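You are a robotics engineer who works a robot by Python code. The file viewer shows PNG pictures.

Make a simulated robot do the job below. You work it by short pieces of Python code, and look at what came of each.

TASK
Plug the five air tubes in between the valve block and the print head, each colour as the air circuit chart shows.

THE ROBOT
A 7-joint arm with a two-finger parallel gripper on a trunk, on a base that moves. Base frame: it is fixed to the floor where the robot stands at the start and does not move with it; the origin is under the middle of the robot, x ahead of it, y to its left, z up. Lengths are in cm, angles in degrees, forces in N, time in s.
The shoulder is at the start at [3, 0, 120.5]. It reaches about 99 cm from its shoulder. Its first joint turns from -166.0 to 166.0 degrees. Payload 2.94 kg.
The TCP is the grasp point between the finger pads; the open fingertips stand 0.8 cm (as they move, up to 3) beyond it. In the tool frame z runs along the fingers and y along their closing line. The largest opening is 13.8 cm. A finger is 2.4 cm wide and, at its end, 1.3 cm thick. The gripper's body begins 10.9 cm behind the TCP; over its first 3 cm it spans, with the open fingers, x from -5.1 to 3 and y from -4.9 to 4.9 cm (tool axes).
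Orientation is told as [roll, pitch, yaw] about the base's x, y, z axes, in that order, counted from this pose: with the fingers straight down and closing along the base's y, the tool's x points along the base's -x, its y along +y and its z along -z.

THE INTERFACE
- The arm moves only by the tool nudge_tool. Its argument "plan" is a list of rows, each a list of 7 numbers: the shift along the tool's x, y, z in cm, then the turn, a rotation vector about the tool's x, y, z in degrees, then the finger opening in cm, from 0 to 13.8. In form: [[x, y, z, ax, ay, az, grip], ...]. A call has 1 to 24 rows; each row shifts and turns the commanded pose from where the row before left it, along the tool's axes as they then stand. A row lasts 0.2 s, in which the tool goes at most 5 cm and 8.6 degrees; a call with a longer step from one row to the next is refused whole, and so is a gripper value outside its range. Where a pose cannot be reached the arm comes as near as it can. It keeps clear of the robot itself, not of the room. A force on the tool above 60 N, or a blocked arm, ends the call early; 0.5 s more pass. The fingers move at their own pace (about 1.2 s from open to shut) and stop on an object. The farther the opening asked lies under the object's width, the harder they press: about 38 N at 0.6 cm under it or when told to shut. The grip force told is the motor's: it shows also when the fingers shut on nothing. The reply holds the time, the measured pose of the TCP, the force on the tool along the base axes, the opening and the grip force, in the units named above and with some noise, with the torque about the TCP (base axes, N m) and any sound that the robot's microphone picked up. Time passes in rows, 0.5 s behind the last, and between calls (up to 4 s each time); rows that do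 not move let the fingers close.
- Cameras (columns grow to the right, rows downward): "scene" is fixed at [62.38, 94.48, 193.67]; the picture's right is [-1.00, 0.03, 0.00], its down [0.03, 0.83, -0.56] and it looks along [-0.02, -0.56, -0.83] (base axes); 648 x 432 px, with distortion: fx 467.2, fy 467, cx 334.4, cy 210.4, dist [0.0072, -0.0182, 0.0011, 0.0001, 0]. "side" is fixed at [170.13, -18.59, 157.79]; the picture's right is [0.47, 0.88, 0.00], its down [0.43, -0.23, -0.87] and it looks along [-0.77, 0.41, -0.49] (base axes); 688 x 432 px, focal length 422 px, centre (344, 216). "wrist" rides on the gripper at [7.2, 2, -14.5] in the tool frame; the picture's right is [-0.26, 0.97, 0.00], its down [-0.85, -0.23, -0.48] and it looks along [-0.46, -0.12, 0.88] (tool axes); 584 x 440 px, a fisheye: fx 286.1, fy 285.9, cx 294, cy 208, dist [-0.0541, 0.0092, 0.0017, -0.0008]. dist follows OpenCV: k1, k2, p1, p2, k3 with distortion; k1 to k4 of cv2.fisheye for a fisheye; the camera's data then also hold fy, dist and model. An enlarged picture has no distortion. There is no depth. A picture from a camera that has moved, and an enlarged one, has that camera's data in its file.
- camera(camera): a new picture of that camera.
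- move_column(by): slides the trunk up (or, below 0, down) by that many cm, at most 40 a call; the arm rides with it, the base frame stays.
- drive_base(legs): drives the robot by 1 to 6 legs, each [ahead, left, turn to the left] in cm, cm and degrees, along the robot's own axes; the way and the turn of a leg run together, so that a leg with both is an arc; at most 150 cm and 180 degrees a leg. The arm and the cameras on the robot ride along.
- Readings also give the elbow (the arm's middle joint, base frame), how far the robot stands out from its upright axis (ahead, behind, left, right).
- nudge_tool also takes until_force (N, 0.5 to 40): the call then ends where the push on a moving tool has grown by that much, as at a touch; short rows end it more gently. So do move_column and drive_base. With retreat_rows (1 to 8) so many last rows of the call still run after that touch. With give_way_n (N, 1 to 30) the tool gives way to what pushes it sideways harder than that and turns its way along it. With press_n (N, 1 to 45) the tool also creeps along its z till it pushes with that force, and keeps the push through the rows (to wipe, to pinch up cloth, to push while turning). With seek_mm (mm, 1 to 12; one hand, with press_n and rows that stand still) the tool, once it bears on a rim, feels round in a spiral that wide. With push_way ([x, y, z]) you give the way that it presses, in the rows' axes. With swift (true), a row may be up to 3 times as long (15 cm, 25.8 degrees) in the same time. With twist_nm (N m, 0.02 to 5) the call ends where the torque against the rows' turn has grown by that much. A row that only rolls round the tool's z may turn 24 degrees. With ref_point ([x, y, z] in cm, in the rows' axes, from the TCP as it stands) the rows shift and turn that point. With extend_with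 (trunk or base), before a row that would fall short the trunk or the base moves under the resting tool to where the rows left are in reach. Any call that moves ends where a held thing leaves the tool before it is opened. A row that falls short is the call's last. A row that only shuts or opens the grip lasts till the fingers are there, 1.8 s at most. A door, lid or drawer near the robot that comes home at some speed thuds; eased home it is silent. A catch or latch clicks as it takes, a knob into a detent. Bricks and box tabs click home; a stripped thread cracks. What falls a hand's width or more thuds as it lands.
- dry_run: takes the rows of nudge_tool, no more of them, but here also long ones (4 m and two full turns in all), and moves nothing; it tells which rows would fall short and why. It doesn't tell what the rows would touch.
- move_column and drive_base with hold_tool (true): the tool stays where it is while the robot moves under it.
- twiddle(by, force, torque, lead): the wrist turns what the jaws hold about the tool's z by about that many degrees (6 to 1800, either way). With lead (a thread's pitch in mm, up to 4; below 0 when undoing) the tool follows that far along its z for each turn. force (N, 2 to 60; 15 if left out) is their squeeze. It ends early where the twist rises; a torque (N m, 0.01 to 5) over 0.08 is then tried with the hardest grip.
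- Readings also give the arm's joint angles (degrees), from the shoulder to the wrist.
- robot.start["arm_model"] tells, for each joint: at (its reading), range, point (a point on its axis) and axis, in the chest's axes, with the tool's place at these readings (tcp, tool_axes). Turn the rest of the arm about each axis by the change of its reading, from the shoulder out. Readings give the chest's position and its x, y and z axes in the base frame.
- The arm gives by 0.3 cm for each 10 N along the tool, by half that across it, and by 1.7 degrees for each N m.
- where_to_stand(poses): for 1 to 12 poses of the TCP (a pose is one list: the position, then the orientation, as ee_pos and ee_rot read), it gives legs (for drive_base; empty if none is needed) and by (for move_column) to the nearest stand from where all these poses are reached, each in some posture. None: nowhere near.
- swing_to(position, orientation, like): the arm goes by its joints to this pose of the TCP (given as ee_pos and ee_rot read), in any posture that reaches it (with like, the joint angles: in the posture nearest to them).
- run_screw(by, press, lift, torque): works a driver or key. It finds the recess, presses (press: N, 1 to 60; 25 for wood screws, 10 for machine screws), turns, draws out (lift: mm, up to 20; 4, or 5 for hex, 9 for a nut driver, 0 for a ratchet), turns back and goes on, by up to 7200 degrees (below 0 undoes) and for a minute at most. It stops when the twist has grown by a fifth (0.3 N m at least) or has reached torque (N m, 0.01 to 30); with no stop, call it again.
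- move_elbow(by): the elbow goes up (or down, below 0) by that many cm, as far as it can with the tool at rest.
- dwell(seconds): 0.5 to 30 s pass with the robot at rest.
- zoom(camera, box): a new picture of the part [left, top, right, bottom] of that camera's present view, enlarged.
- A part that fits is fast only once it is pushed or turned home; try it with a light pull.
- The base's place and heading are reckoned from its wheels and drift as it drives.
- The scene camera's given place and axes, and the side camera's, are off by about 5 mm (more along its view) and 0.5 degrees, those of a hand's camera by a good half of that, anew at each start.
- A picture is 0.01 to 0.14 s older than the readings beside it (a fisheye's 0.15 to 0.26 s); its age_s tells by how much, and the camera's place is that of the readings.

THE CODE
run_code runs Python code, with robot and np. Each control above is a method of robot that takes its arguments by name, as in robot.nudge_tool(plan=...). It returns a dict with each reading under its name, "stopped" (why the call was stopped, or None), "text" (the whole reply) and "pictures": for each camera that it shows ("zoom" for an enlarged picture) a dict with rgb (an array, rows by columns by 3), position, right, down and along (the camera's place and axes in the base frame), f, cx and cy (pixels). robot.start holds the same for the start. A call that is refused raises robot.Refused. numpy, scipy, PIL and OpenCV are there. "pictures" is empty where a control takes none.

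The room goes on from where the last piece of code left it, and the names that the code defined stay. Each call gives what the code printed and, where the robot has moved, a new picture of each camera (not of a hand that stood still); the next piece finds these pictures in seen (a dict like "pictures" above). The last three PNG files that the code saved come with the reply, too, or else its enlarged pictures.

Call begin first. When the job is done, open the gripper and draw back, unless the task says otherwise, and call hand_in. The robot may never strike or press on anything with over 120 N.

Request:
begin()

```text
The code runs in /workdir/runs/start0.
time: 0.0
ee_pos: [14.47, 31.85, 135.11]
ee_rot: [2.0, -0.9, -0.5]
wrist_force: [-0.2, 0.1, 0.5]
torque: [0.04, -0.02, 0.02]
finger_gap: 13.81
gripper_force: 0.1
joint angles: [-81.5, -8.8, -9.3, 94.8, -1.6, 91.6, 72.7]
elbow: [3.01, -2.2, 156.64]
trunk travel left (down, up): [-42.5, 2.9]
robot x, y, heading: [0.0, -0.08, 0.2]
stands out: [28.3, 28.3, 40.8, 28.3]
chest position: [-0.01, -0.03, 120.6]
chest axes: [[1.0, 0.0, 0.0], [0.0, 1.0, 0.0], [0.0, 0.0, 1.0]]
at 0 s; pictures: scene, wrist, side
```

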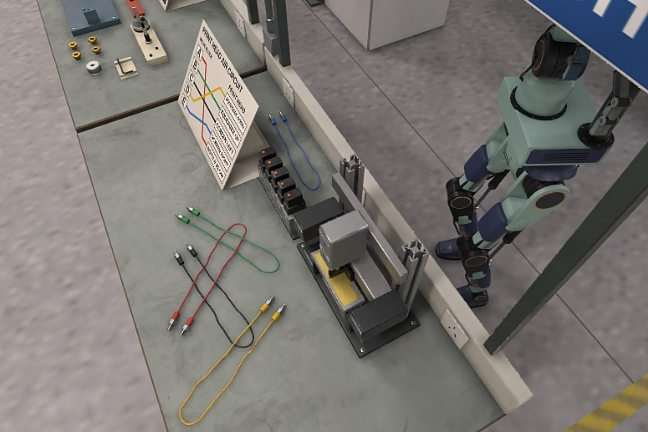

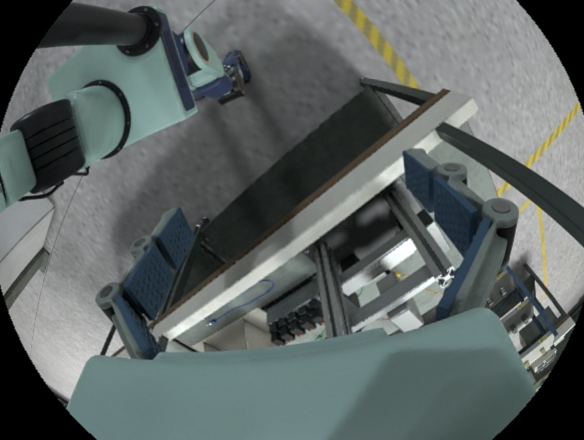

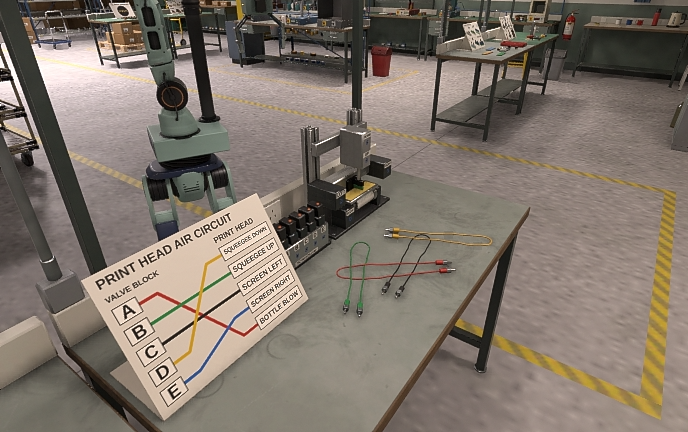

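```python
import numpy as np, cv2
from PIL import Image
print(robot.start.keys())
print(robot.start['arm_model'])
for k,v in robot.start['pictures'].items():
    print(k,{a:b for a,b in v.items() if a!='rgb'})
def save(name,p):
    Image.fromarray(p if isinstance(p,np.ndarray) else p['rgb']).save(name)
r=robot.zoom(camera='side',box=[70,180,330,420]); save('z1.png',r['pictures']['zoom'])
print({a:b for a,b in r['pictures']['zoom'].items() if a!='rgb'}, r['pictures']['zoom']['rgb'].shape)
r=robot.zoom(camera='side',box=[260,100,420,280]); save('z2.png',r['pictures']['zoom'])
r=robot.zoom(camera='scene',box=[230,100,450,370]); save('z3.png',r['pictures']['zoom'])
```

```text
dict_keys(['stopped', 'text', 'time', 'ee_pos', 'ee_rot', 'wrist_force', 'torque', 'finger_gap', 'gripper_force', 'joint angles', 'elbow', 'trunk travel left (down, up)', 'robot x, y, heading', 'stands out', 'chest position', 'chest axes', 'pictures', 'arm_model'])
{'at': [-81.52, -8.76, -9.31, 94.78, -1.62, 91.63, 72.68], 'range': [[-164.0, 164.0], [-84.0, 118.0], [-147.0, 147.0], [2.0, 147.0], [-164.0, 164.0], [-115.0, 115.0], [-172.0, 172.0]], 'point': [[3.0, 0.0, -14.0], [3.0, 0.0, 0.0], [2.76, -1.63, 10.67], [3.23, -2.21, 36.09], [6.65, 8.19, 40.26], [13.9, 30.8, 41.87], [14.01, 31.05, 34.87]], 'axis': [[0.0, 0.0, -1.0], [-0.9891, 0.1474, 0.0], [-0.0225, -0.1507, 0.9883], [-0.9525, 0.3036, 0.0247], [0.3046, 0.9501, 0.0675], [-0.9522, 0.3055, -0.0035], [0.0153, 0.0361, -0.9992]], 'slides': [False, False, False, False, False, False, False], 'tcp': [14.32, 31.78, 14.69], 'tool_axes': [[-0.9999, 0.0084, -0.015], [0.0079, 0.9993, 0.0362], [0.0153, 0.0361, -0.9992]]}
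scene {'position': array([ 62.38,  94.48, 193.67]), 'right': array([-0.9995,  0.0312,  0.    ]), 'down': array([ 0.0258,  0.8252, -0.5642]), 'along': array([-0.0176, -0.5639, -0.8256]), 'f': 467.2, 'cx': 334.4, 'cy': 210.4, 'fy': 467.0, 'dist': array([ 0.0072, -0.0182,  0.0011,  0.0001,  0.    ]), 'model': 'radial', 'age_s': 0.079}
wrist {'position': array([  6.82,  33.28, 149.64]), 'right': array([0.2689, 0.9624, 0.0373]), 'down': array([ 0.84  , -0.2533,  0.4798]), 'along': array([ 0.4713, -0.0977, -0.8766]), 'f': 286.1, 'cx': 294.0, 'cy': 208.0, 'fy': 285.9, 'dist': array([-0.0541,  0.0092,  0.0017, -0.0008]), 'model': 'fisheye', 'age_s': 0.222}
side {'position': array([170.13, -18.59, 157.79]), 'right': array([0.4707, 0.8823, 0.    ]), 'down': array([ 0.4297, -0.2293, -0.8734]), 'along': array([-0.7706,  0.4111, -0.487 ]), 'f': 422.5, 'cx': 344.0, 'cy': 216.0, 'age_s': 0.054}
{'position': array([170.13, -18.59, 157.79]), 'right': array([0.4707, 0.8823, 0.    ]), 'down': array([ 0.4297, -0.2293, -0.8734]), 'along': array([-0.7706,  0.4111, -0.487 ]), 'f': 760.5, 'cx': 603.2, 'cy': 64.8, 'age_s': 0.054} (432, 688, 3)
at 0 s; pictures: z1.png, z2.png, z3.png
```

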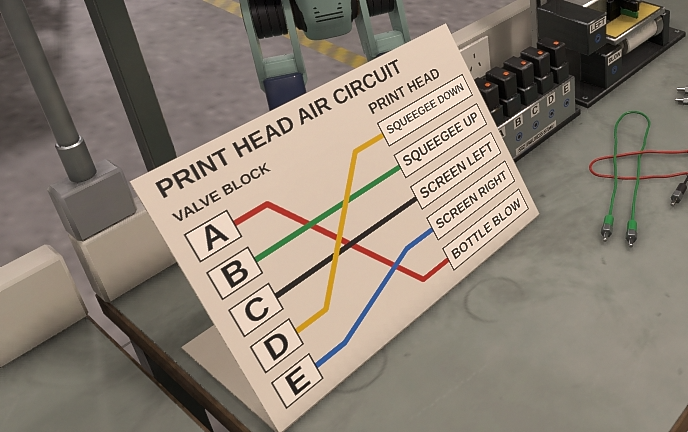

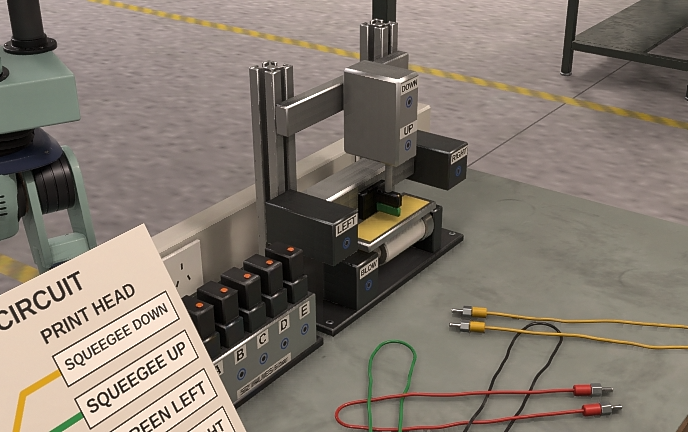

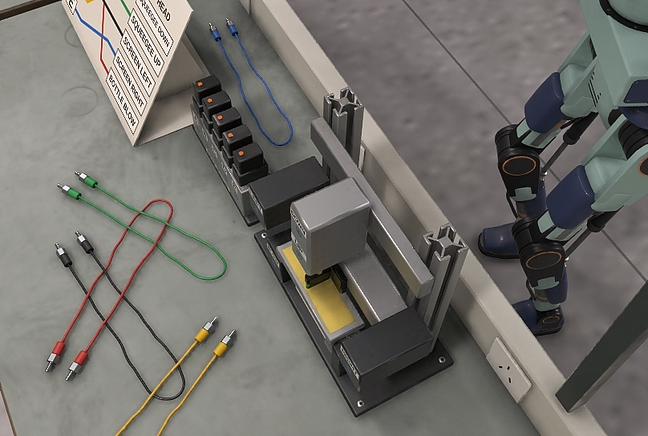

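```python
Z={}
def zoom(cam,box,name):
    r=robot.zoom(camera=cam,box=box); p=r['pictures']['zoom']; save(name+'.png',p); Z[name]=p; return p
zoom('side',[275,200,345,270],'z1')
zoom('side',[310,120,400,225],'z2')
zoom('side',[330,220,500,325],'z3')
```

```text
at 0 s; pictures: z1.png, z2.png, z3.png
```

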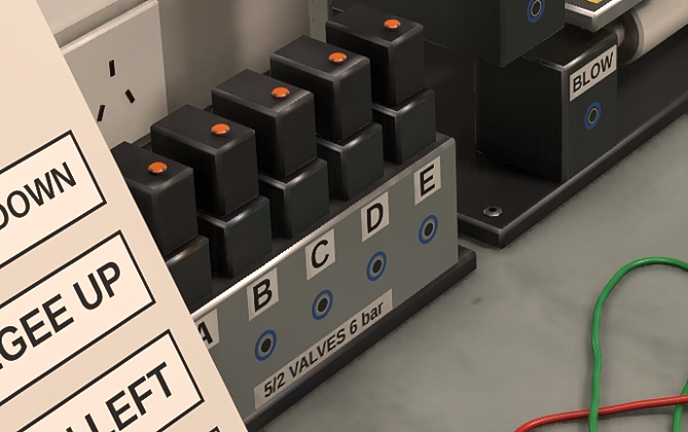

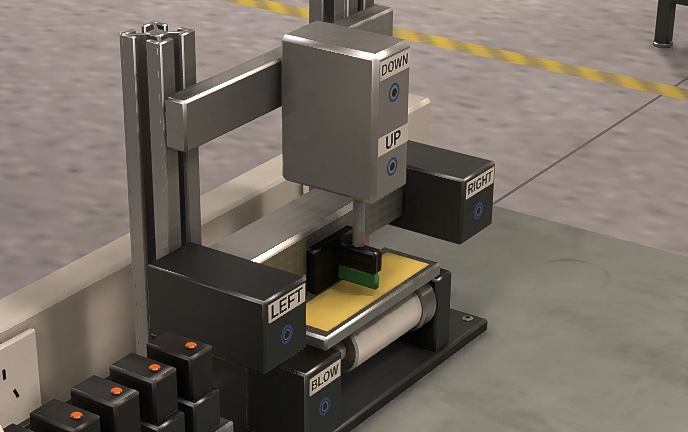

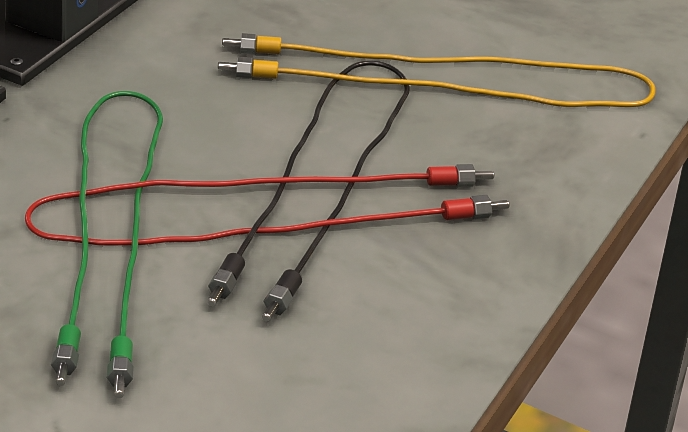

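```python
def ray(p,uv):
    uv=np.array(uv,float).reshape(-1,1,2)
    K=np.array([[p['f'],0,p['cx']],[0,p.get('fy',p['f']),p['cy']],[0,0,1]])
    m=p.get('model')
    if m=='fisheye': n=cv2.fisheye.undistortPoints(uv,K,np.array(p['dist'],float)).reshape(-1,2)
    elif m=='radial': n=cv2.undistortPoints(uv,K,np.array(p['dist'],float)).reshape(-1,2)
    else: n=(uv.reshape(-1,2)-[p['cx'],p['cy']])/[p['f'],p.get('fy',p['f'])]
    d=n[:,:1]*p['right']+n[:,1:]*p['down']+p['along']
    d/=np.linalg.norm(d,axis=1,keepdims=True)
    return d[0] if len(d)==1 else d
def proj(p,X):
    X=np.array(X,float).reshape(-1,3)-p['position']
    c=np.stack([X@p['right'],X@p['down'],X@p['along']],1)
    K=np.array([[p['f'],0,p['cx']],[0,p.get('fy',p['f']),p['cy']],[0,0,1]])
    m=p.get('model')
    if m=='fisheye': u=cv2.fisheye.projectPoints(c.reshape(-1,1,3),np.zeros(3),np.zeros(3),K,np.array(p['dist'],float))[0].reshape(-1,2)
    elif m=='radial': u=cv2.projectPoints(c,np.zeros(3),np.zeros(3),K,np.array(p['dist'],float))[0].reshape(-1,2)
    else: u=c[:,:2]/c[:,2:]*[p['f'],p.get('fy',p['f'])]+[p['cx'],p['cy']]
    return u[0] if len(u)==1 else u
def tri(obs):
    A=np.zeros((3,3));b=np.zeros(3);L=[]
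    for p,uv in obs:
        d=ray(p,uv);M=np.eye(3)-np.outer(d,d);A+=M;b+=M@p['position'];L.append((M,p['position']))
    X=np.linalg.solve(A,b)
    return X,[round(float(np.linalg.norm(M@(X-o))),2) for M,o in L]
def onz(p,uv,z):
    d=ray(p,uv);return p['position']+d*(z-p['position'][2])/d[2]
np.set_printoptions(precision=2,suppress=True)
S=robot.start['pictures']; sc=S['scene']; sd=S['side']
zoom('scene',[150,190,300,350],'z4')
zoom('scene',[240,100,340,220],'z5')
zoom('scene',[280,180,440,370],'z6')
```

```text
at 0 s; pictures: z4.png, z5.png, z6.png
```

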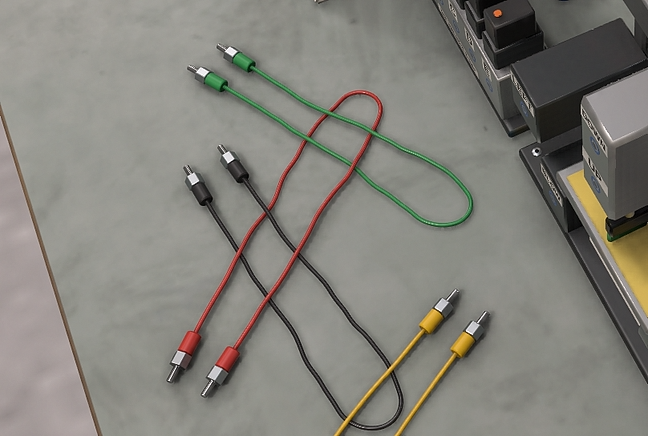

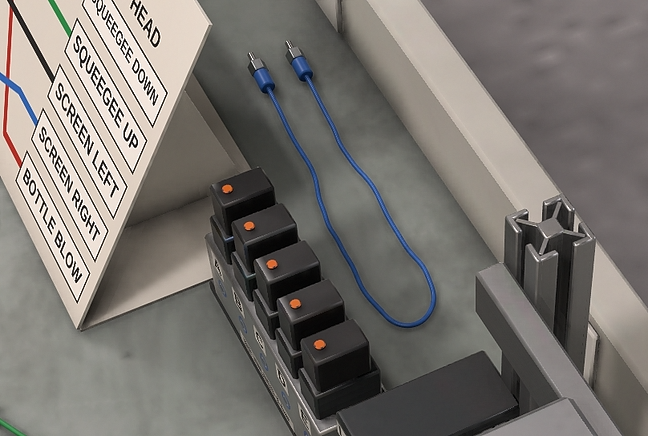

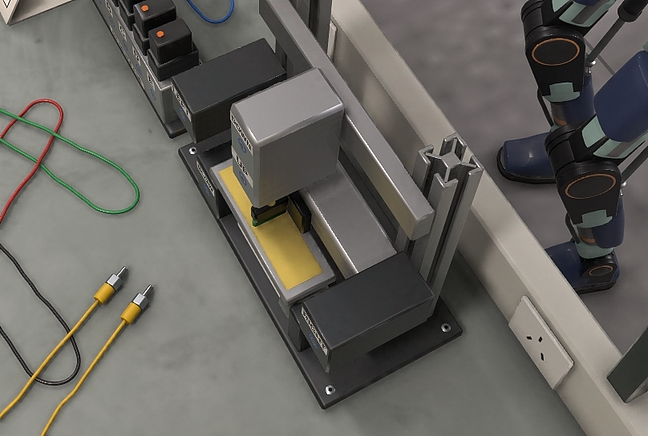

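```python
z1,z2,z3,z4,z5,z6=[Z['z%d'%i] for i in range(1,7)]
pts={
'g1':[(z3,(68,336)),(z4,(243,62))],'g2':[(z3,(121,348)),(z4,(216,81))],
'k1':[(z3,(233,264)),(z4,(238,171))],'k2':[(z3,(290,281)),(z4,(202,193))],
'r1':[(z3,(442,176)),(z4,(229,358))],'r2':[(z3,(457,209)),(z4,(189,342))],
'y1':[(z3,(267,45)),(z4,(463,344))],'y2':[(z3,(265,70)),(z4,(432,320))],
'btnE':[(z1,(392,24)),(z5,(320,344))],'btnD':[(z1,(338,57)),(z5,(295,303))],'btnA':[(z1,(157,167)),(z5,(228,188))],
'screw':[(z1,(492,211)),(z6,(193,150))],'screw2':[(z2,(467,317)),(z6,(330,390))],
'post1':[(z2,(157,30)),(z5,(549,228))],
'corner':[(sd,(529,207)),(sc,(177,470))],
}
for k,o in pts.items(): print(k,*tri(o))
```

```text
g1 [98.19 20.95 87.1 ] [0.34, 0.34]
g2 [100.62  23.25  87.1 ] [0.26, 0.26]
k1 [96.99 33.75 87.21] [0.19, 0.19]
k2 [100.11  36.05  87.16] [0.13, 0.13]
r1 [95.32 52.4  87.  ] [0.09, 0.09]
r2 [98.98 50.79 87.05] [0.15, 0.15]
y1 [74.83 51.62 87.09] [0.29, 0.29]
y2 [77.74 49.35 87.04] [0.19, 0.19]
btnE [ 71.23  25.95 101.25] [0.36, 0.36]
btnD [ 73.04  22.39 101.25] [0.37, 0.37]
btnA [ 78.25  11.65 101.13] [0.34, 0.34]
screw [68.44 32.47 87.59] [0.39, 0.39]
screw2 [54.62 60.55 88.01] [0.43, 0.43]
post1 [ 56.46  30.88 118.97] [0.59, 0.59]
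corner [92.82 85.81 95.68] [2.2, 2.2]
at 0 s; pictures: none, as the robot has not moved
```

```python
def ortho(p,z,x0,x1,y0,y1,s,grid=10):
    xs=np.arange(x0,x1,1/s);ys=np.arange(y1,y0,-1/s)
    X,Y=np.meshgrid(xs,ys);P=np.stack([X.ravel(),Y.ravel(),np.full(X.size,z)],1)
    uv=proj(p,P).astype(np.float32)
    bad=((P-p['position'])@p['along'])<np.linalg.norm(P-p['position'],axis=1)*(0.5 if p.get('model')!='fisheye' else 0.1)
    uv[bad]=-100
    im=cv2.remap(p['rgb'],uv[:,0].reshape(X.shape),uv[:,1].reshape(X.shape),cv2.INTER_LINEAR).copy()
    for x in range(int(np.ceil(x0/grid)*grid),int(x1),grid):
        c=int((x-x0)*s);cv2.line(im,(c,0),(c,8),(255,255,0),1);cv2.putText(im,str(x),(c+2,18),0,0.35,(255,255,0),1)
        for y in range(int(np.ceil(y0/grid)*grid),int(y1),grid):
            cv2.circle(im,(c,int((y1-y)*s)),1,(255,255,0),-1)
    for y in range(int(np.ceil(y0/grid)*grid),int(y1),grid):
        c=int((y1-y)*s);cv2.putText(im,str(y),(2,c+4),0,0.35,(255,255,0),1)
    return im
save('o1.png',ortho(sc,86.3,-20,160,-80,110,5))
save('o2.png',ortho(sd,86.3,-20,160,-80,110,5))
save('o3.png',ortho(sd,0,-300,200,-100,400,2,50))
```

```text
at 0 s; pictures: o1.png, o2.png, o3.png
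```

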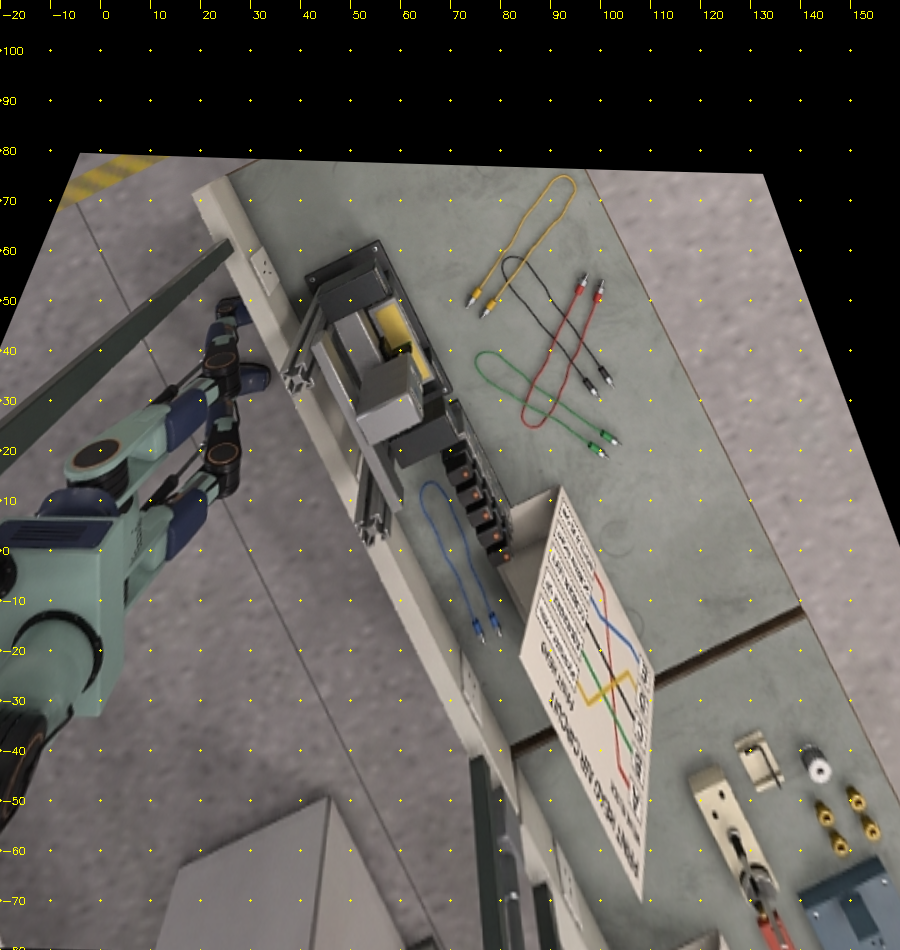

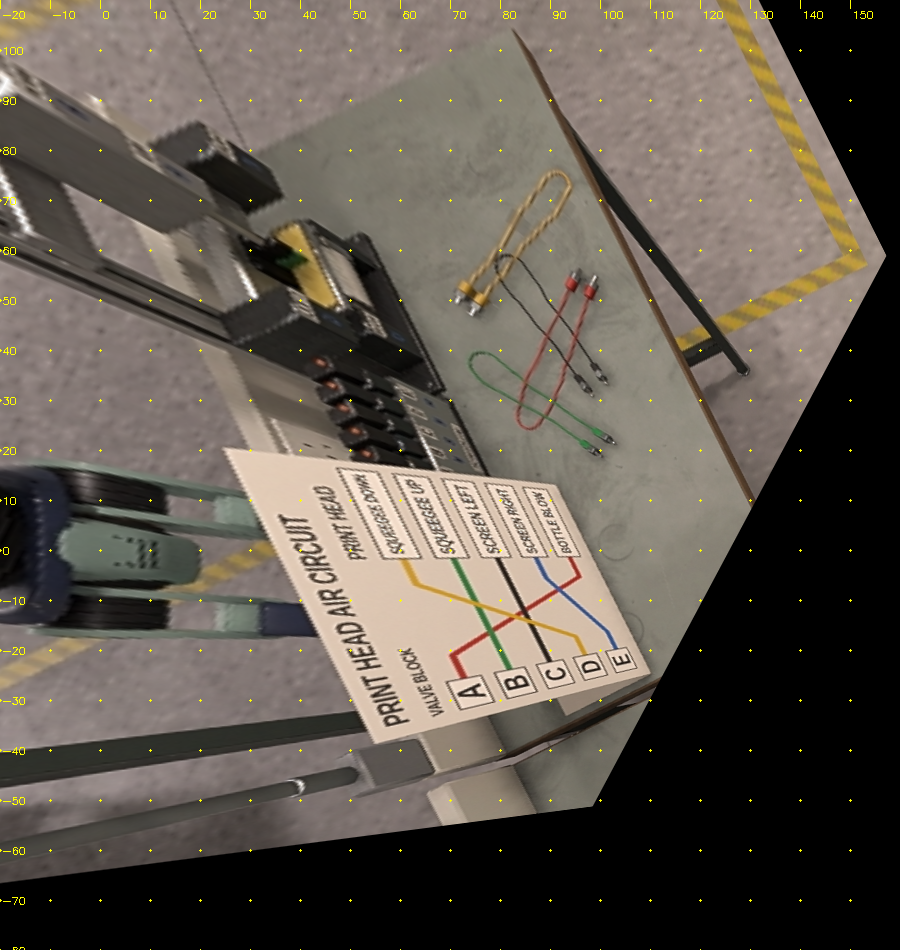

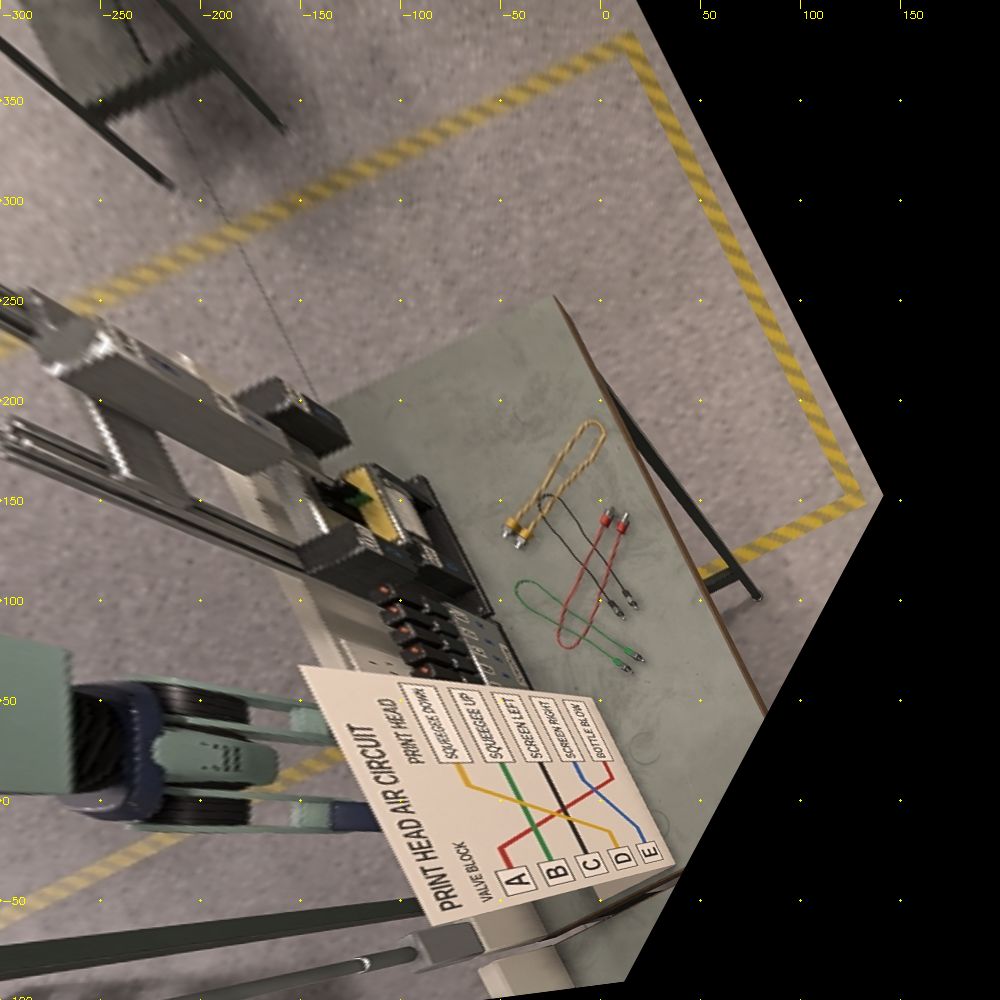

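```python
from scipy.spatial.transform import Rotation as Rot
import time
TH=np.radians(26.5)
Nv=np.array([np.cos(TH),np.sin(TH),0]);Uv=np.array([-np.sin(TH),np.cos(TH),0]);Zv=np.array([0,0,1.])
def tob(X): X=np.array(X);return np.stack([X@Nv,X@Uv,X@Zv],-1)
def frb(n,u,z): return n*Nv+u*Uv+z*Zv
def onN(p,uv,n):
    d=ray(p,uv);return p['position']+d*(n-p['position']@Nv)/(d@Nv)
print('sign',tob(onN(sc,(530,0),52)),tob(onN(sc,(648,90),52)))
print('post base',tob(onN(sc,(490,350),52)),tob(onN(sc,(648,150),52)))
print('post2',tob(onN(sc,(285,65),52)))
print('cabinet',[tob(onz(sc,q,0)) for q in [(369,49),(446,25),(326,12)]])
print('chart',tob(tri([(sc,(204,20)),(sd,(81,280))])[0]),tob(tri([(sc,(259,107)),(sd,(257,193))])[0]),tob(tri([(sc,(223,190)),(sd,(309,299))])[0]),tob(onz(z5,(250,170),86.3)))
print('blue',[tob(onz(z5,q,87)) for q in [(251,54),(264,80),(289,42),(303,68),(408,326)]])
print('duct',[tob(onN(sc,q,50)) for q in [(533,396)]],[tob(onz(sc,q,86.3)) for q in [(507,413)]])
for nm,p,q,n in [('B',z1,(265,344),77.5),('E',z1,(428,229),77.5),('BLOW',z1,(593,115),75),('LEFT',z2,(287,334),76),('RIGHT',z2,(478,211),76),('UP',z2,(392,166),74),('DOWN',z2,(394,92),74)]:
    print(nm,tob(onN(p,q,n)))
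for k,o in pts.items(): print(k,tob(tri(o)[0]))
r=robot.dwell(seconds=0.5);print(r['text']);print({k:v for k,v in r.items() if k not in('text','pictures')})
r=robot.dwell(seconds=0.5);print(r['text'])
```

```text
sign [ 52.    21.29 161.37] [ 52.    39.18 161.14]
post base [52.   44.03 90.62] [ 52.    42.92 155.64]
post2 [ 52.   -63.37  92.76]
cabinet [array([ -45.73, -162.32,    0.  ]), array([-105.9, -159.8,    0. ]), array([ -40.18, -212.56,    0.  ])]
chart [ 72.78 -71.   111.93] [ 73.03 -29.02 112.2 ] [ 87.95 -29.16  86.52] [ 69.5  -38.16  86.3 ]
blue [array([ 64.06, -50.08,  87.  ]), array([ 64.35, -46.61,  87.  ]), array([ 60.47, -49.86,  87.  ]), array([ 60.73, -46.32,  87.  ]), array([ 65.39, -16.65,  87.  ])]
duct [array([50.  , 55.99, 90.07])] [array([55.55, 55.98, 86.3 ])]
B [ 77.5  -21.39  91.42]
E [77.5  -9.51 91.43]
BLOW [75.    8.05 88.79]
LEFT [76.    1.49 98.33]
RIGHT [76.   29.77 98.47]
UP [ 74.    18.79 105.71]
DOWN [ 74.    18.78 111.93]
g1 [ 97.22 -25.07  87.1 ]
g2 [100.42 -24.09  87.1 ]
k1 [101.86 -13.07  87.21]
k2 [105.67 -12.4   87.16]
r1 [108.69   4.36  87.  ]
r2 [111.25   1.29  87.05]
y1 [90.01 12.81 87.09]
y2 [91.59  9.48 87.04]
btnE [ 75.32  -8.56 101.25]
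btnD [ 75.35 -12.55 101.25]
btnA [ 75.23 -24.49 101.13]
screw [75.74 -1.48 87.59]
screw2 [75.9  29.82 88.01]
post1 [ 64.3    2.44 118.97]
corner [121.36  35.38  95.68]
time: 0.5
ee_pos: [14.46, 31.85, 135.1]
ee_rot: [2.0, -0.9, -0.5]
wrist_force: [0.2, 0.5, -0.8]
mean force: [0.24, 0.65, 0.12]
torque: [0.01, 0.01, 0.0]
finger_gap: 13.81
gripper_force: 0.0
joint angles: [-81.5, -8.8, -9.3, 94.8, -1.6, 91.6, 72.7]
elbow: [3.01, -2.2, 156.64]
trunk travel left (down, up): [-42.5, 2.9]
robot x, y, heading: [0.0, -0.08, 0.2]
stands out: [28.3, 28.3, 40.8, 28.3]
chest position: [-0.01, -0.03, 120.6]
chest axes: [[1.0, 0.0, 0.0], [0.0, 1.0, 0.0], [0.0, 0.0, 1.0]]
{'stopped': None, 'time': 0.5, 'ee_pos': [14.46, 31.85, 135.1], 'ee_rot': [2.0, -0.9, -0.5], 'wrist_force': [0.2, 0.5, -0.8], 'mean force': [0.24, 0.65, 0.12], 'torque': [0.01, 0.01, 0.0], 'finger_gap': 13.81, 'gripper_force': 0.0, 'joint angles': [-81.5, -8.8, -9.3, 94.8, -1.6, 91.6, 72.7], 'elbow': [3.01, -2.2, 156.64], 'trunk travel left (down, up)': [-42.5, 2.9], 'robot x, y, heading': [0.0, -0.08, 0.2], 'stands out': [28.3, 28.3, 40.8, 28.3], 'chest position': [-0.01, -0.03, 120.6], 'chest axes': [[1.0, 0.0, 0.0], [0.0, 1.0, 0.0], [0.0, 0.0, 1.0]]}
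time: 1.0
ee_pos: [14.47, 31.85, 135.11]
ee_rot: [2.0, -0.9, -0.5]
wrist_force: [-0.3, 0.4, 0.8]
mean force: [0.12, 0.0, 0.27]
torque: [0.04, -0.03, 0.02]
finger_gap: 13.81
gripper_force: 0.2
joint angles: [-81.5, -8.8, -9.3, 94.8, -1.6, 91.6, 72.7]
elbow: [3.01, -2.2, 156.64]
trunk travel left (down, up): [-42.5, 2.9]
robot x, y, heading: [0.0, -0.08, 0.2]
stands out: [28.3, 28.3, 40.8, 28.3]
chest position: [-0.01, -0.03, 120.6]
chest axes: [[1.0, 0.0, 0.0], [0.0, 1.0, 0.0], [0.0, 0.0, 1.0]]
at 1 s; pictures: scene, wrist, side
```

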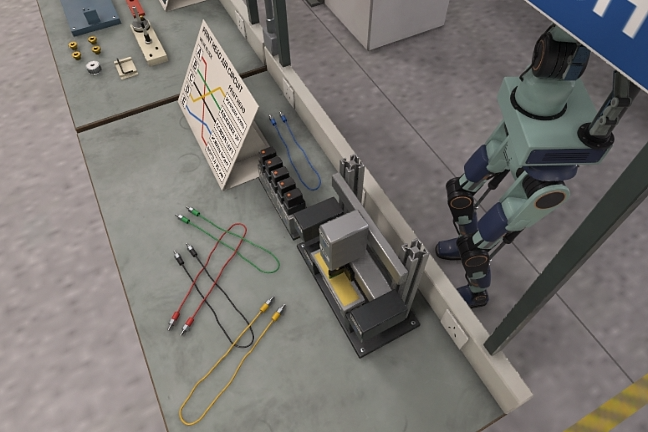

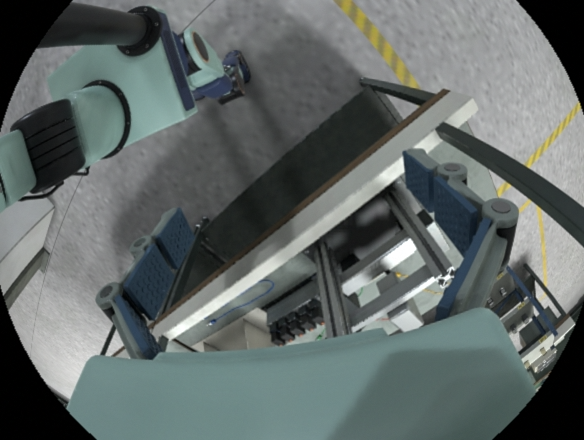

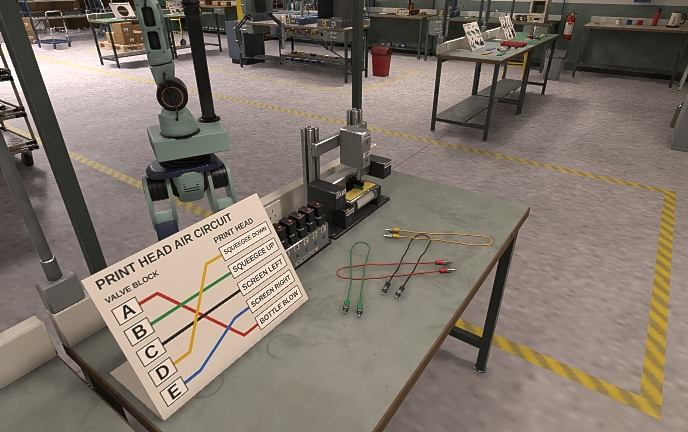

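```python
R0=np.diag([-1.,1,-1])
def rpy2R(e): return Rot.from_euler('xyz',e,degrees=True).as_matrix()@R0
def R2rpy(R): return Rot.from_matrix(R@R0).as_euler('xyz',degrees=True)
ST={'r':r,'grip':13.8}
def upd(r):
    ST['r']=r; return r
def pose(r=None):
    r=r or ST['r']; return np.array(r['ee_pos'],float),rpy2R(r['ee_rot'])
def brief(r=None):
    r=r or ST['r'];p,R=pose(r)
    print('t',r['time'],'stop',r['stopped'],'| B',tob(p),'rot',r['ee_rot'],'F',r.get('mean force',r['wrist_force']),'gap',r['finger_gap'],r['gripper_force'],'j',r['joint angles'],'elb',tob(r['elbow']))
    ex=[l for l in r['text'].split('\n') if l.split(':')[0] not in ('time','ee_pos','ee_rot','wrist_force','mean force','torque','finger_gap','gripper_force','joint angles','elbow','trunk travel left (down, up)','robot x, y, heading','stands out','chest position','chest axes')]
    if ex: print('   ',ex)
def mkrows(p0,Ra,p1,Rb,grip,step=4.0,astep=7.0):
    rv=Rot.from_matrix(Ra.T@Rb).as_rotvec()
    n=max(1,int(np.ceil(max(np.linalg.norm(p1-p0)/step,np.degrees(np.linalg.norm(rv))/astep))))
    rows=[];R=Ra.copy()
    for i in range(n):
        rows.append([*map(float,R.T@((p1-p0)/n)),*map(float,np.degrees(rv/n)),float(grip)])
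        R=R@Rot.from_rotvec(rv/n).as_matrix()
    return rows
def goto(p1=None,R1=None,grip=None,step=4.0,astep=7.0,quiet=False,**kw):
    p0,Ra=pose()
    p1=p0 if p1 is None else np.array(p1,float); R1=Ra if R1 is None else R1
    if grip is not None: ST['grip']=grip
    rows=mkrows(p0,Ra,p1,R1,ST['grip'],step,astep)
    for i in range(0,len(rows),24):
        r=upd(robot.nudge_tool(plan=rows[i:i+24],**kw))
        if r['stopped']: break
    if not quiet or r['stopped']: brief()
    return r
def dry(p1,R1):
    p0,Ra=pose();rows=mkrows(p0,Ra,np.array(p1,float),R1,ST['grip'],8,15)
    print(robot.dry_run(plan=rows[:24])['text'])
def grip(g,quiet=False):
    ST['grip']=g;r=upd(robot.nudge_tool(plan=[[0,0,0,0,0,0,g]]))
    if not quiet: brief()
    return r
def basepose():
    x,y,h=ST['r']['robot x, y, heading'];return np.array([x,y,0.]),h
def leg_to(n,u,h,frm=None):
    b,h0=frm or basepose();d=frb(n,u,0)-b;a=np.radians(h0)
    return [float(d[0]*np.cos(a)+d[1]*np.sin(a)),float(-d[0]*np.sin(a)+d[1]*np.cos(a)),float((h-h0+180)%360-180)]
r=upd(robot.drive_base(legs=[[0,0,26.3]]));brief();print(basepose())
r=upd(robot.drive_base(legs=[leg_to(12,-36,26.5)]));brief();print(basepose(),tob(basepose()[0]))
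Rd=rpy2R([0,0,26.5])
dry(frb(45,-30,122),Rd)
```

```text
t 2.7 stop None | B [ 14.25  31.76 135.17] rot [2.0, -1.0, 26.2] F [-0.9, -0.8, 0.5] gap 13.81 0.0 j [-81.6, -8.7, -9.2, 94.8, -1.7, 91.7, 72.8] elb [  3.35  -2.07 156.6 ]
(array([-0.08, -0.01,  0.  ]), 26.5)
t 6.6 stop None | B [ 26.68  -4.94 135.18] rot [2.1, -0.9, 25.8] F [1.3, -0.3, 0.2] gap 13.81 0.1 j [-81.5, -8.8, -9.3, 94.8, -1.6, 91.6, 72.7] elb [ 15.66 -38.83 156.7 ]
(array([ 27.54, -27.4 ,   0.  ]), 26.4) [ 12.42 -36.81   0.  ]
every row is in reach
at 7 s; pictures: scene, wrist, side
```

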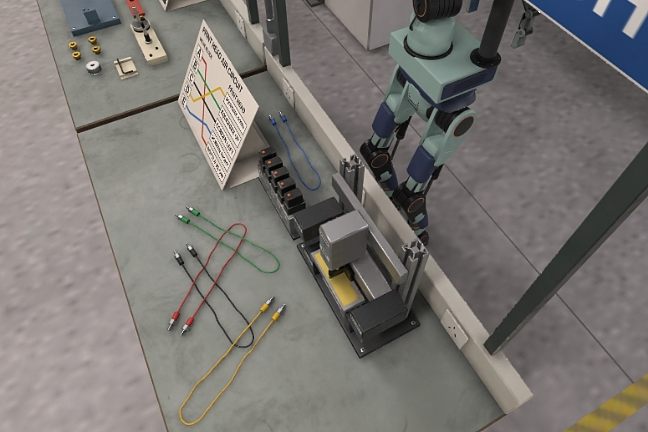

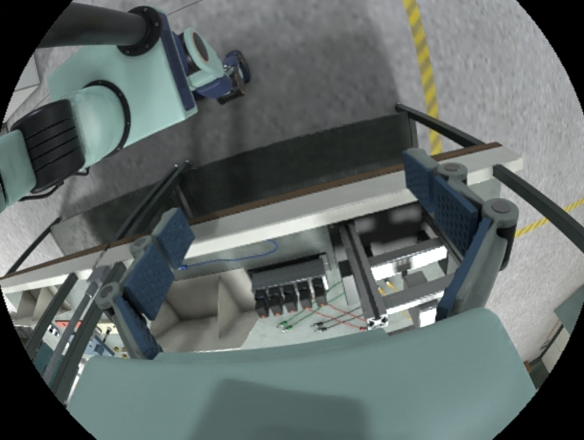

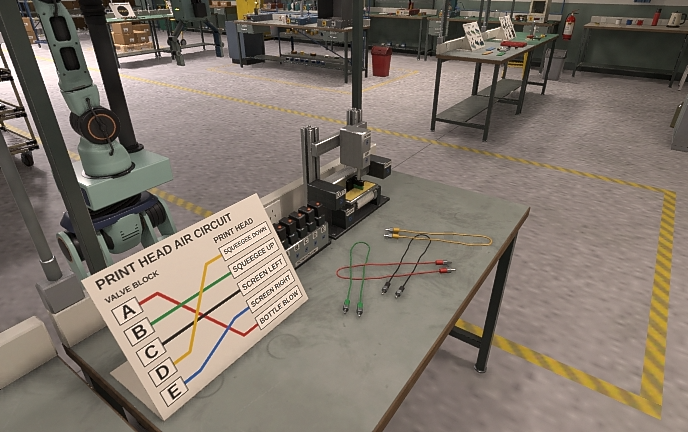

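```python
goto(frb(40,-18,122),Rd)
goto(frb(50,-38,116),Rd)
```

```text
t 8.3 stop None | B [ 40.14 -18.05 121.88] rot [0.2, 0.1, 26.4] F [-0.2, -0.9, 0.1] gap 13.81 0.1 j [-68.9, -12.3, -27.3, 118.4, -5.6, 72.6, 43.8] elb [ 14.96 -41.95 156.31]
    ["joints allow a turn about the tool's z of: [130.0, -280.0]"]
t 10.1 stop None | B [ 49.97 -38.24 116.22] rot [0.0, 0.0, 26.4] F [0.2, -0.5, 0.3] gap 13.81 0.1 j [-60.0, -4.4, -59.7, 119.7, -4.3, 62.6, 2.3] elb [ 17.28 -39.16 156.6 ]
    ["joints allow a turn about the tool's z of: [170.0, -240.0]"]
at 10 s; pictures: scene, wrist, side
```

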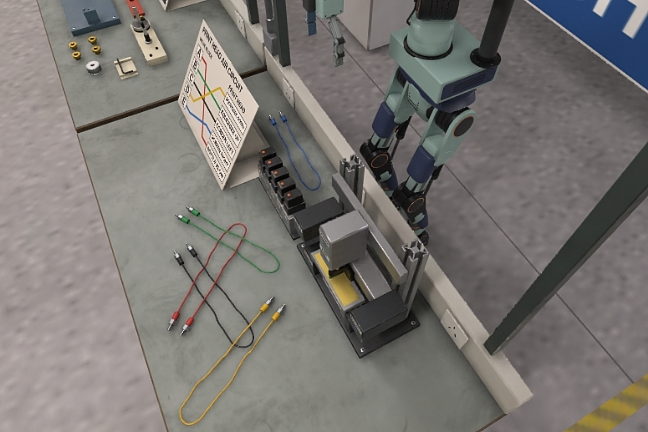

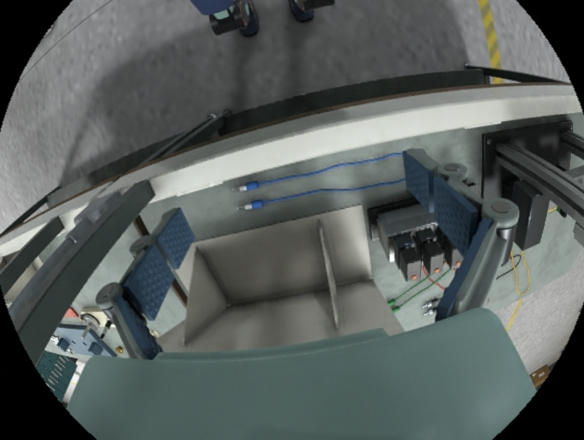

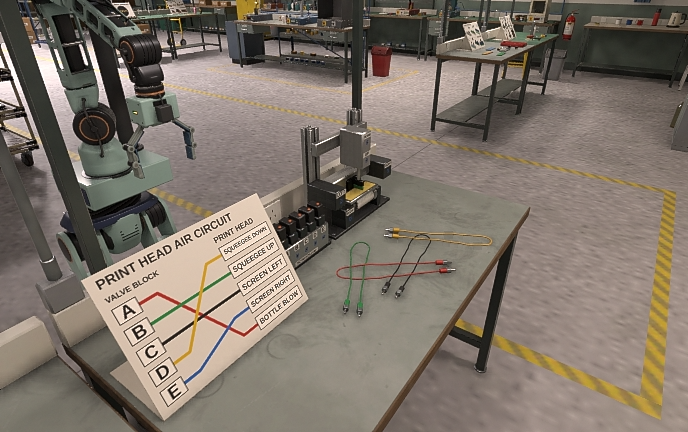

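```python
W={}
def snap(name=None,cam='wrist'):
    r=robot.camera(camera=cam);p=r['pictures'][cam]
    p['tcp'],p['R']=pose()
    if name: W[name]=p
    return p
def zoom(cam,box,name,sv=True):
    r=robot.zoom(camera=cam,box=[int(round(b)) for b in box]); p=r['pictures']['zoom']; p['tcp'],p['R']=pose()
    if sv: save(name+'.png',p)
    Z[name]=p; return p
snap('w0')
a=zoom('side',[100,50,220,180],'a',False)
grip(2.6)
b=zoom('side',[100,50,220,180],'b',False)
save('ab.png',np.hstack([a['rgb'][:,120:570],b['rgb'][:,120:570]]))
zoom('wrist',[200,130,390,270],'c')
```

```text
t 11.3 stop None | B [ 49.98 -38.23 116.2 ] rot [0.0, 0.0, 26.4] F [0.0, -0.28, 0.24] gap 2.64 0.0 j [-60.0, -4.4, -59.6, 119.7, -4.4, 62.6, 2.4] elb [ 17.28 -39.16 156.6 ]
    ["joints allow a turn about the tool's z of: [170.0, -240.0]"]
at 11 s; pictures: scene, wrist, side, ab.png, c.png
```

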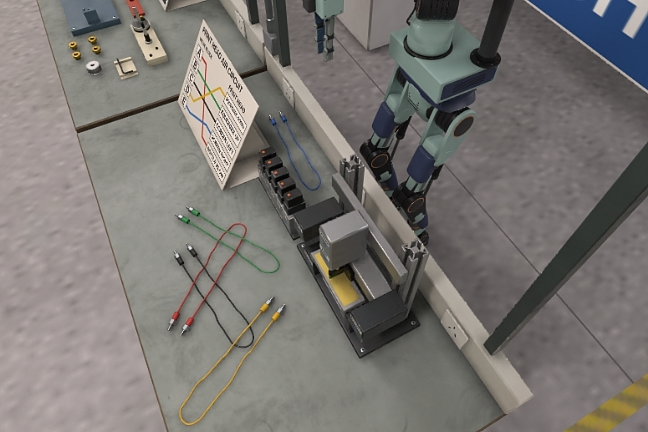

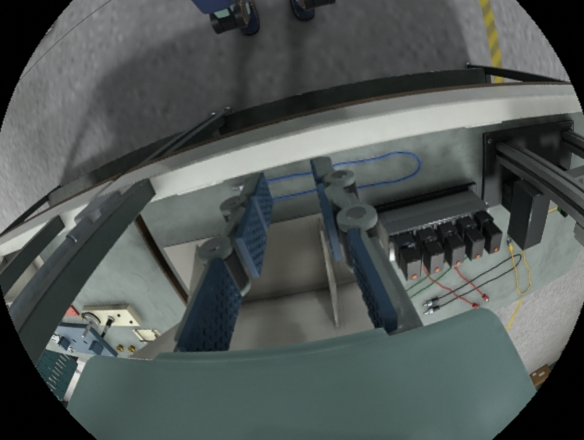

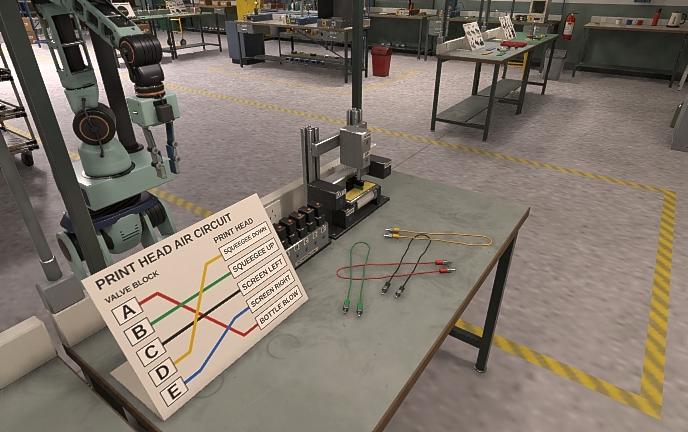

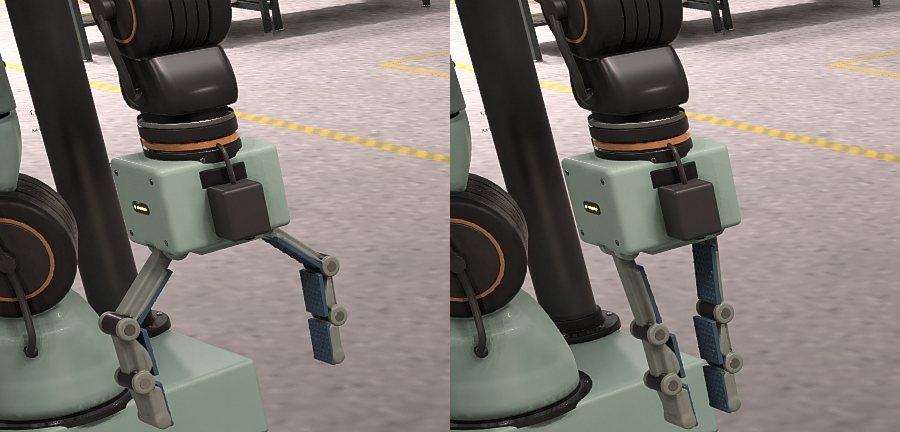

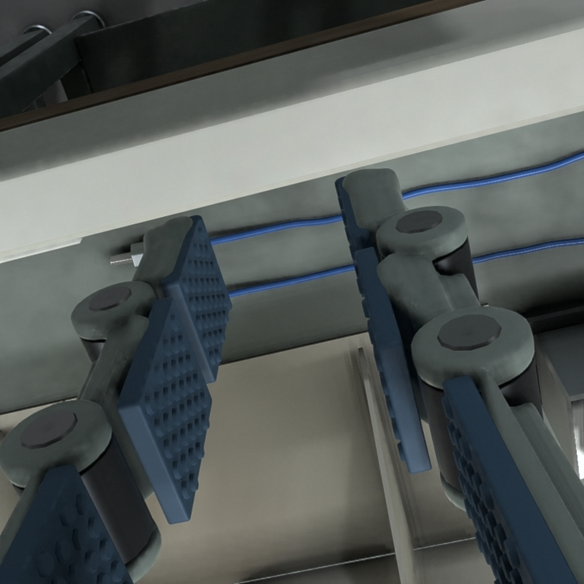

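```python
def totool(p):
    q=dict(p);R=p['R'];q['position']=R.T@(p['position']-p['tcp'])
    for k in('right','down','along'): q[k]=R.T@p[k]
    return q
def onplane(p,uv,n,d):
    n=np.array(n,float);v=ray(p,uv);return p['position']+v*(d-p['position']@n)/(v@n)
c=totool(Z['c']);print(c['position'],c['right'],c['down'],c['along'],c['f'],c['cx'],c['cy'],c['rgb'].shape)
for uv,y in [((199,216),-1.32),((231,303),-1.32),((176,282),-1.32),((216,380),-1.32),((336,180),1.32),((354,252),1.32)]:
    print(uv,onplane(c,uv,[0,1,0],y),onplane(c,uv,[1,0,0],1.2))
w=W['w0']
print('blue',tob(onz(w,(253,187),87)),tob(onz(w,(256,205),87)))
print('chart base',tob(onz(w,(364,205),86.5)),tob(onz(w,(193,240),86.5)))
print('duct',[tob(onz(w,(260,171),z)) for z in (92,95,98)],[tob(onz(w,(260,152),z)) for z in (92,95,98)])
save('o1.png',ortho(w,86.6,50,110,-50,30,10))
```

```text
[  7.28   2.13 -14.43] [-0.26  0.96  0.  ] [-0.85 -0.23 -0.48] [-0.46 -0.13  0.88] 815.0 288.5 317.6 (584, 584, 3)
(199, 216) [ 1.79 -1.32  1.46] [ 1.2  -1.69  3.17]
(231, 303) [-0.42 -1.32  1.66] [ 1.2  -0.59 -1.73]
(176, 282) [ 1.95 -1.32 -1.99] [ 1.2  -1.81 -0.24]
(216, 380) [-0.23 -1.32 -1.78] [ 1.2  -0.66 -4.19]
(336, 180) [-1.24  1.32 10.29] [1.2  1.55 3.22]
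(354, 252) [-3.68  1.32 10.02] [ 1.2   1.68 -0.87]
blue [ 59.72 -48.01  87.  ] [ 63.11 -48.62  87.  ]
chart base [ 68.39 -30.27  86.5 ] [ 67.37 -63.71  86.5 ]
duct [array([ 55.62, -44.83,  92.  ]), array([ 54.62, -44.16,  95.  ]), array([ 53.62, -43.48,  98.  ])] [array([ 52.86, -43.95,  92.  ]), array([ 52.07, -43.34,  95.  ]), array([ 51.28, -42.73,  98.  ])]
at 11 s; pictures: o1.png
```

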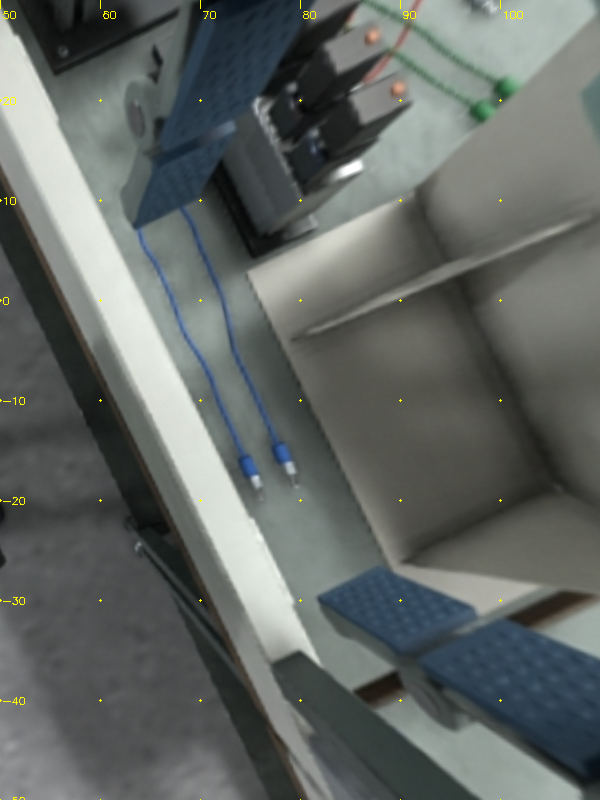

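```python
def Rtool(d,t):
    d=np.array(d,float);d=d/np.linalg.norm(d);t=np.radians(t)
    z=d*np.sin(t)-Zv*np.cos(t);x=-d*np.cos(t)-Zv*np.sin(t)
    return np.stack([x,np.cross(z,x),z],1)
Rb=Rtool(-Uv,20)
G=np.array([0.33,0,2.68])
dry(frb(61,-46,106),Rb)
goto(frb(55,-42,114),Rb,grip=5)
goto(frb(61.5,-46,102),Rb)
snap('w1')
```

```text
every row is in reach
t 14.5 stop None | B [ 55.06 -41.92 114.01] rot [0.1, -20.3, -63.6] F [0.2, 0.2, 0.2] gap 5.02 0.0 j [-57.3, 14.1, -57.5, 114.4, -9.7, 58.3, 95.5] elb [ 23.7  -29.75 154.73]
    ["joints allow a turn about the tool's z of: [150.0, -280.0]"]
t 15.9 stop None | B [ 61.59 -45.81 101.9 ] rot [0.0, -19.7, -63.4] F [0.1, -0.8, 0.3] gap 5.02 0.0 j [-35.5, 35.3, -44.8, 109.3, 6.4, 42.9, 81.8] elb [ 35.35 -25.37 148.39]
    ["joints allow a turn about the tool's z of: [130.0, -300.0]"]
at 16 s; pictures: scene, wrist, side
```

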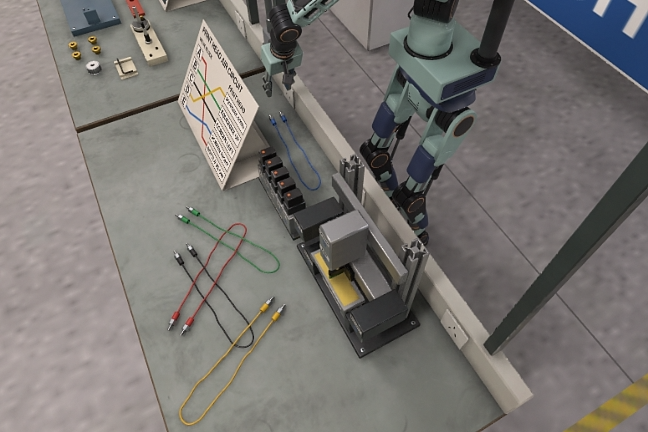

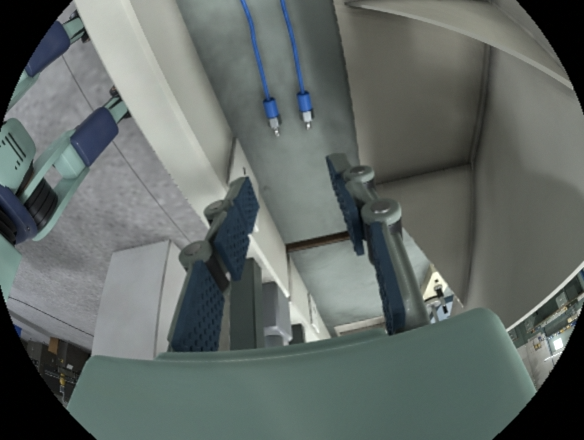

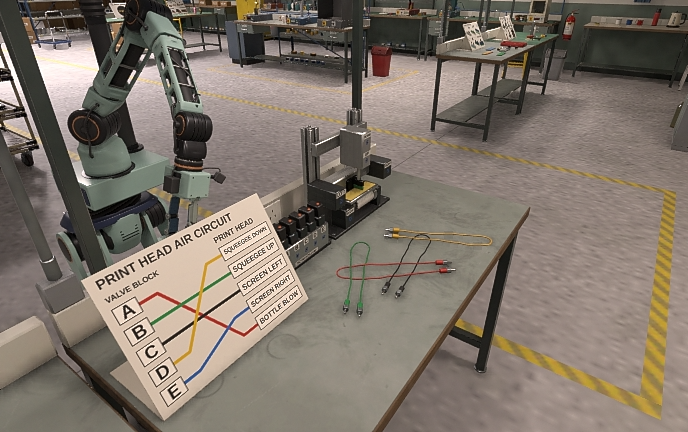

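```python
def zoomat(X,name,half=48,cam='wrist',sv=True):
    p=snap(cam=cam) if cam=='wrist' else S[cam]
    u,v=proj(p,X)
    H,Wd=p['rgb'].shape[:2]
    u=np.clip(u,half,Wd-half);v=np.clip(v,half,H-half)
    return zoom(cam,[u-half,v-half,u+half,v+half],name,sv)
def settle(): upd(robot.dwell(seconds=0.5))
X=frb(61.5,-48.6,87)
settle();zoomat(X,'b1')
goto(frb(61.5,-54,102),Rtool(-Uv,5));settle();zoomat(X,'b2')
goto(frb(61.5,-42,97),Rb);settle();zoomat(X,'b3')
```

```text
t 17.5 stop None | B [ 61.59 -53.96 102.11] rot [-0.3, -5.2, -63.3] F [0.4, -0.3, 0.2] gap 5.02 0.1 j [-8.9, 33.2, -34.3, 103.5, 17.8, 47.7, 57.0] elb [ 37.69 -35.32 149.13]
    ["joints allow a turn about the tool's z of: [150.0, -290.0]"]
t 19.3 stop None | B [ 61.32 -42.08  97.06] rot [0.3, -19.8, -63.5] F [0.2, -0.2, -0.2] gap 5.02 0.0 j [-39.3, 41.5, -43.5, 110.5, 11.8, 38.4, 84.0] elb [ 36.55 -22.51 145.82]
    ["joints allow a turn about the tool's z of: [130.0, -310.0]"]
at 20 s; pictures: scene, wrist, side, b1.png, b2.png, b3.png
```

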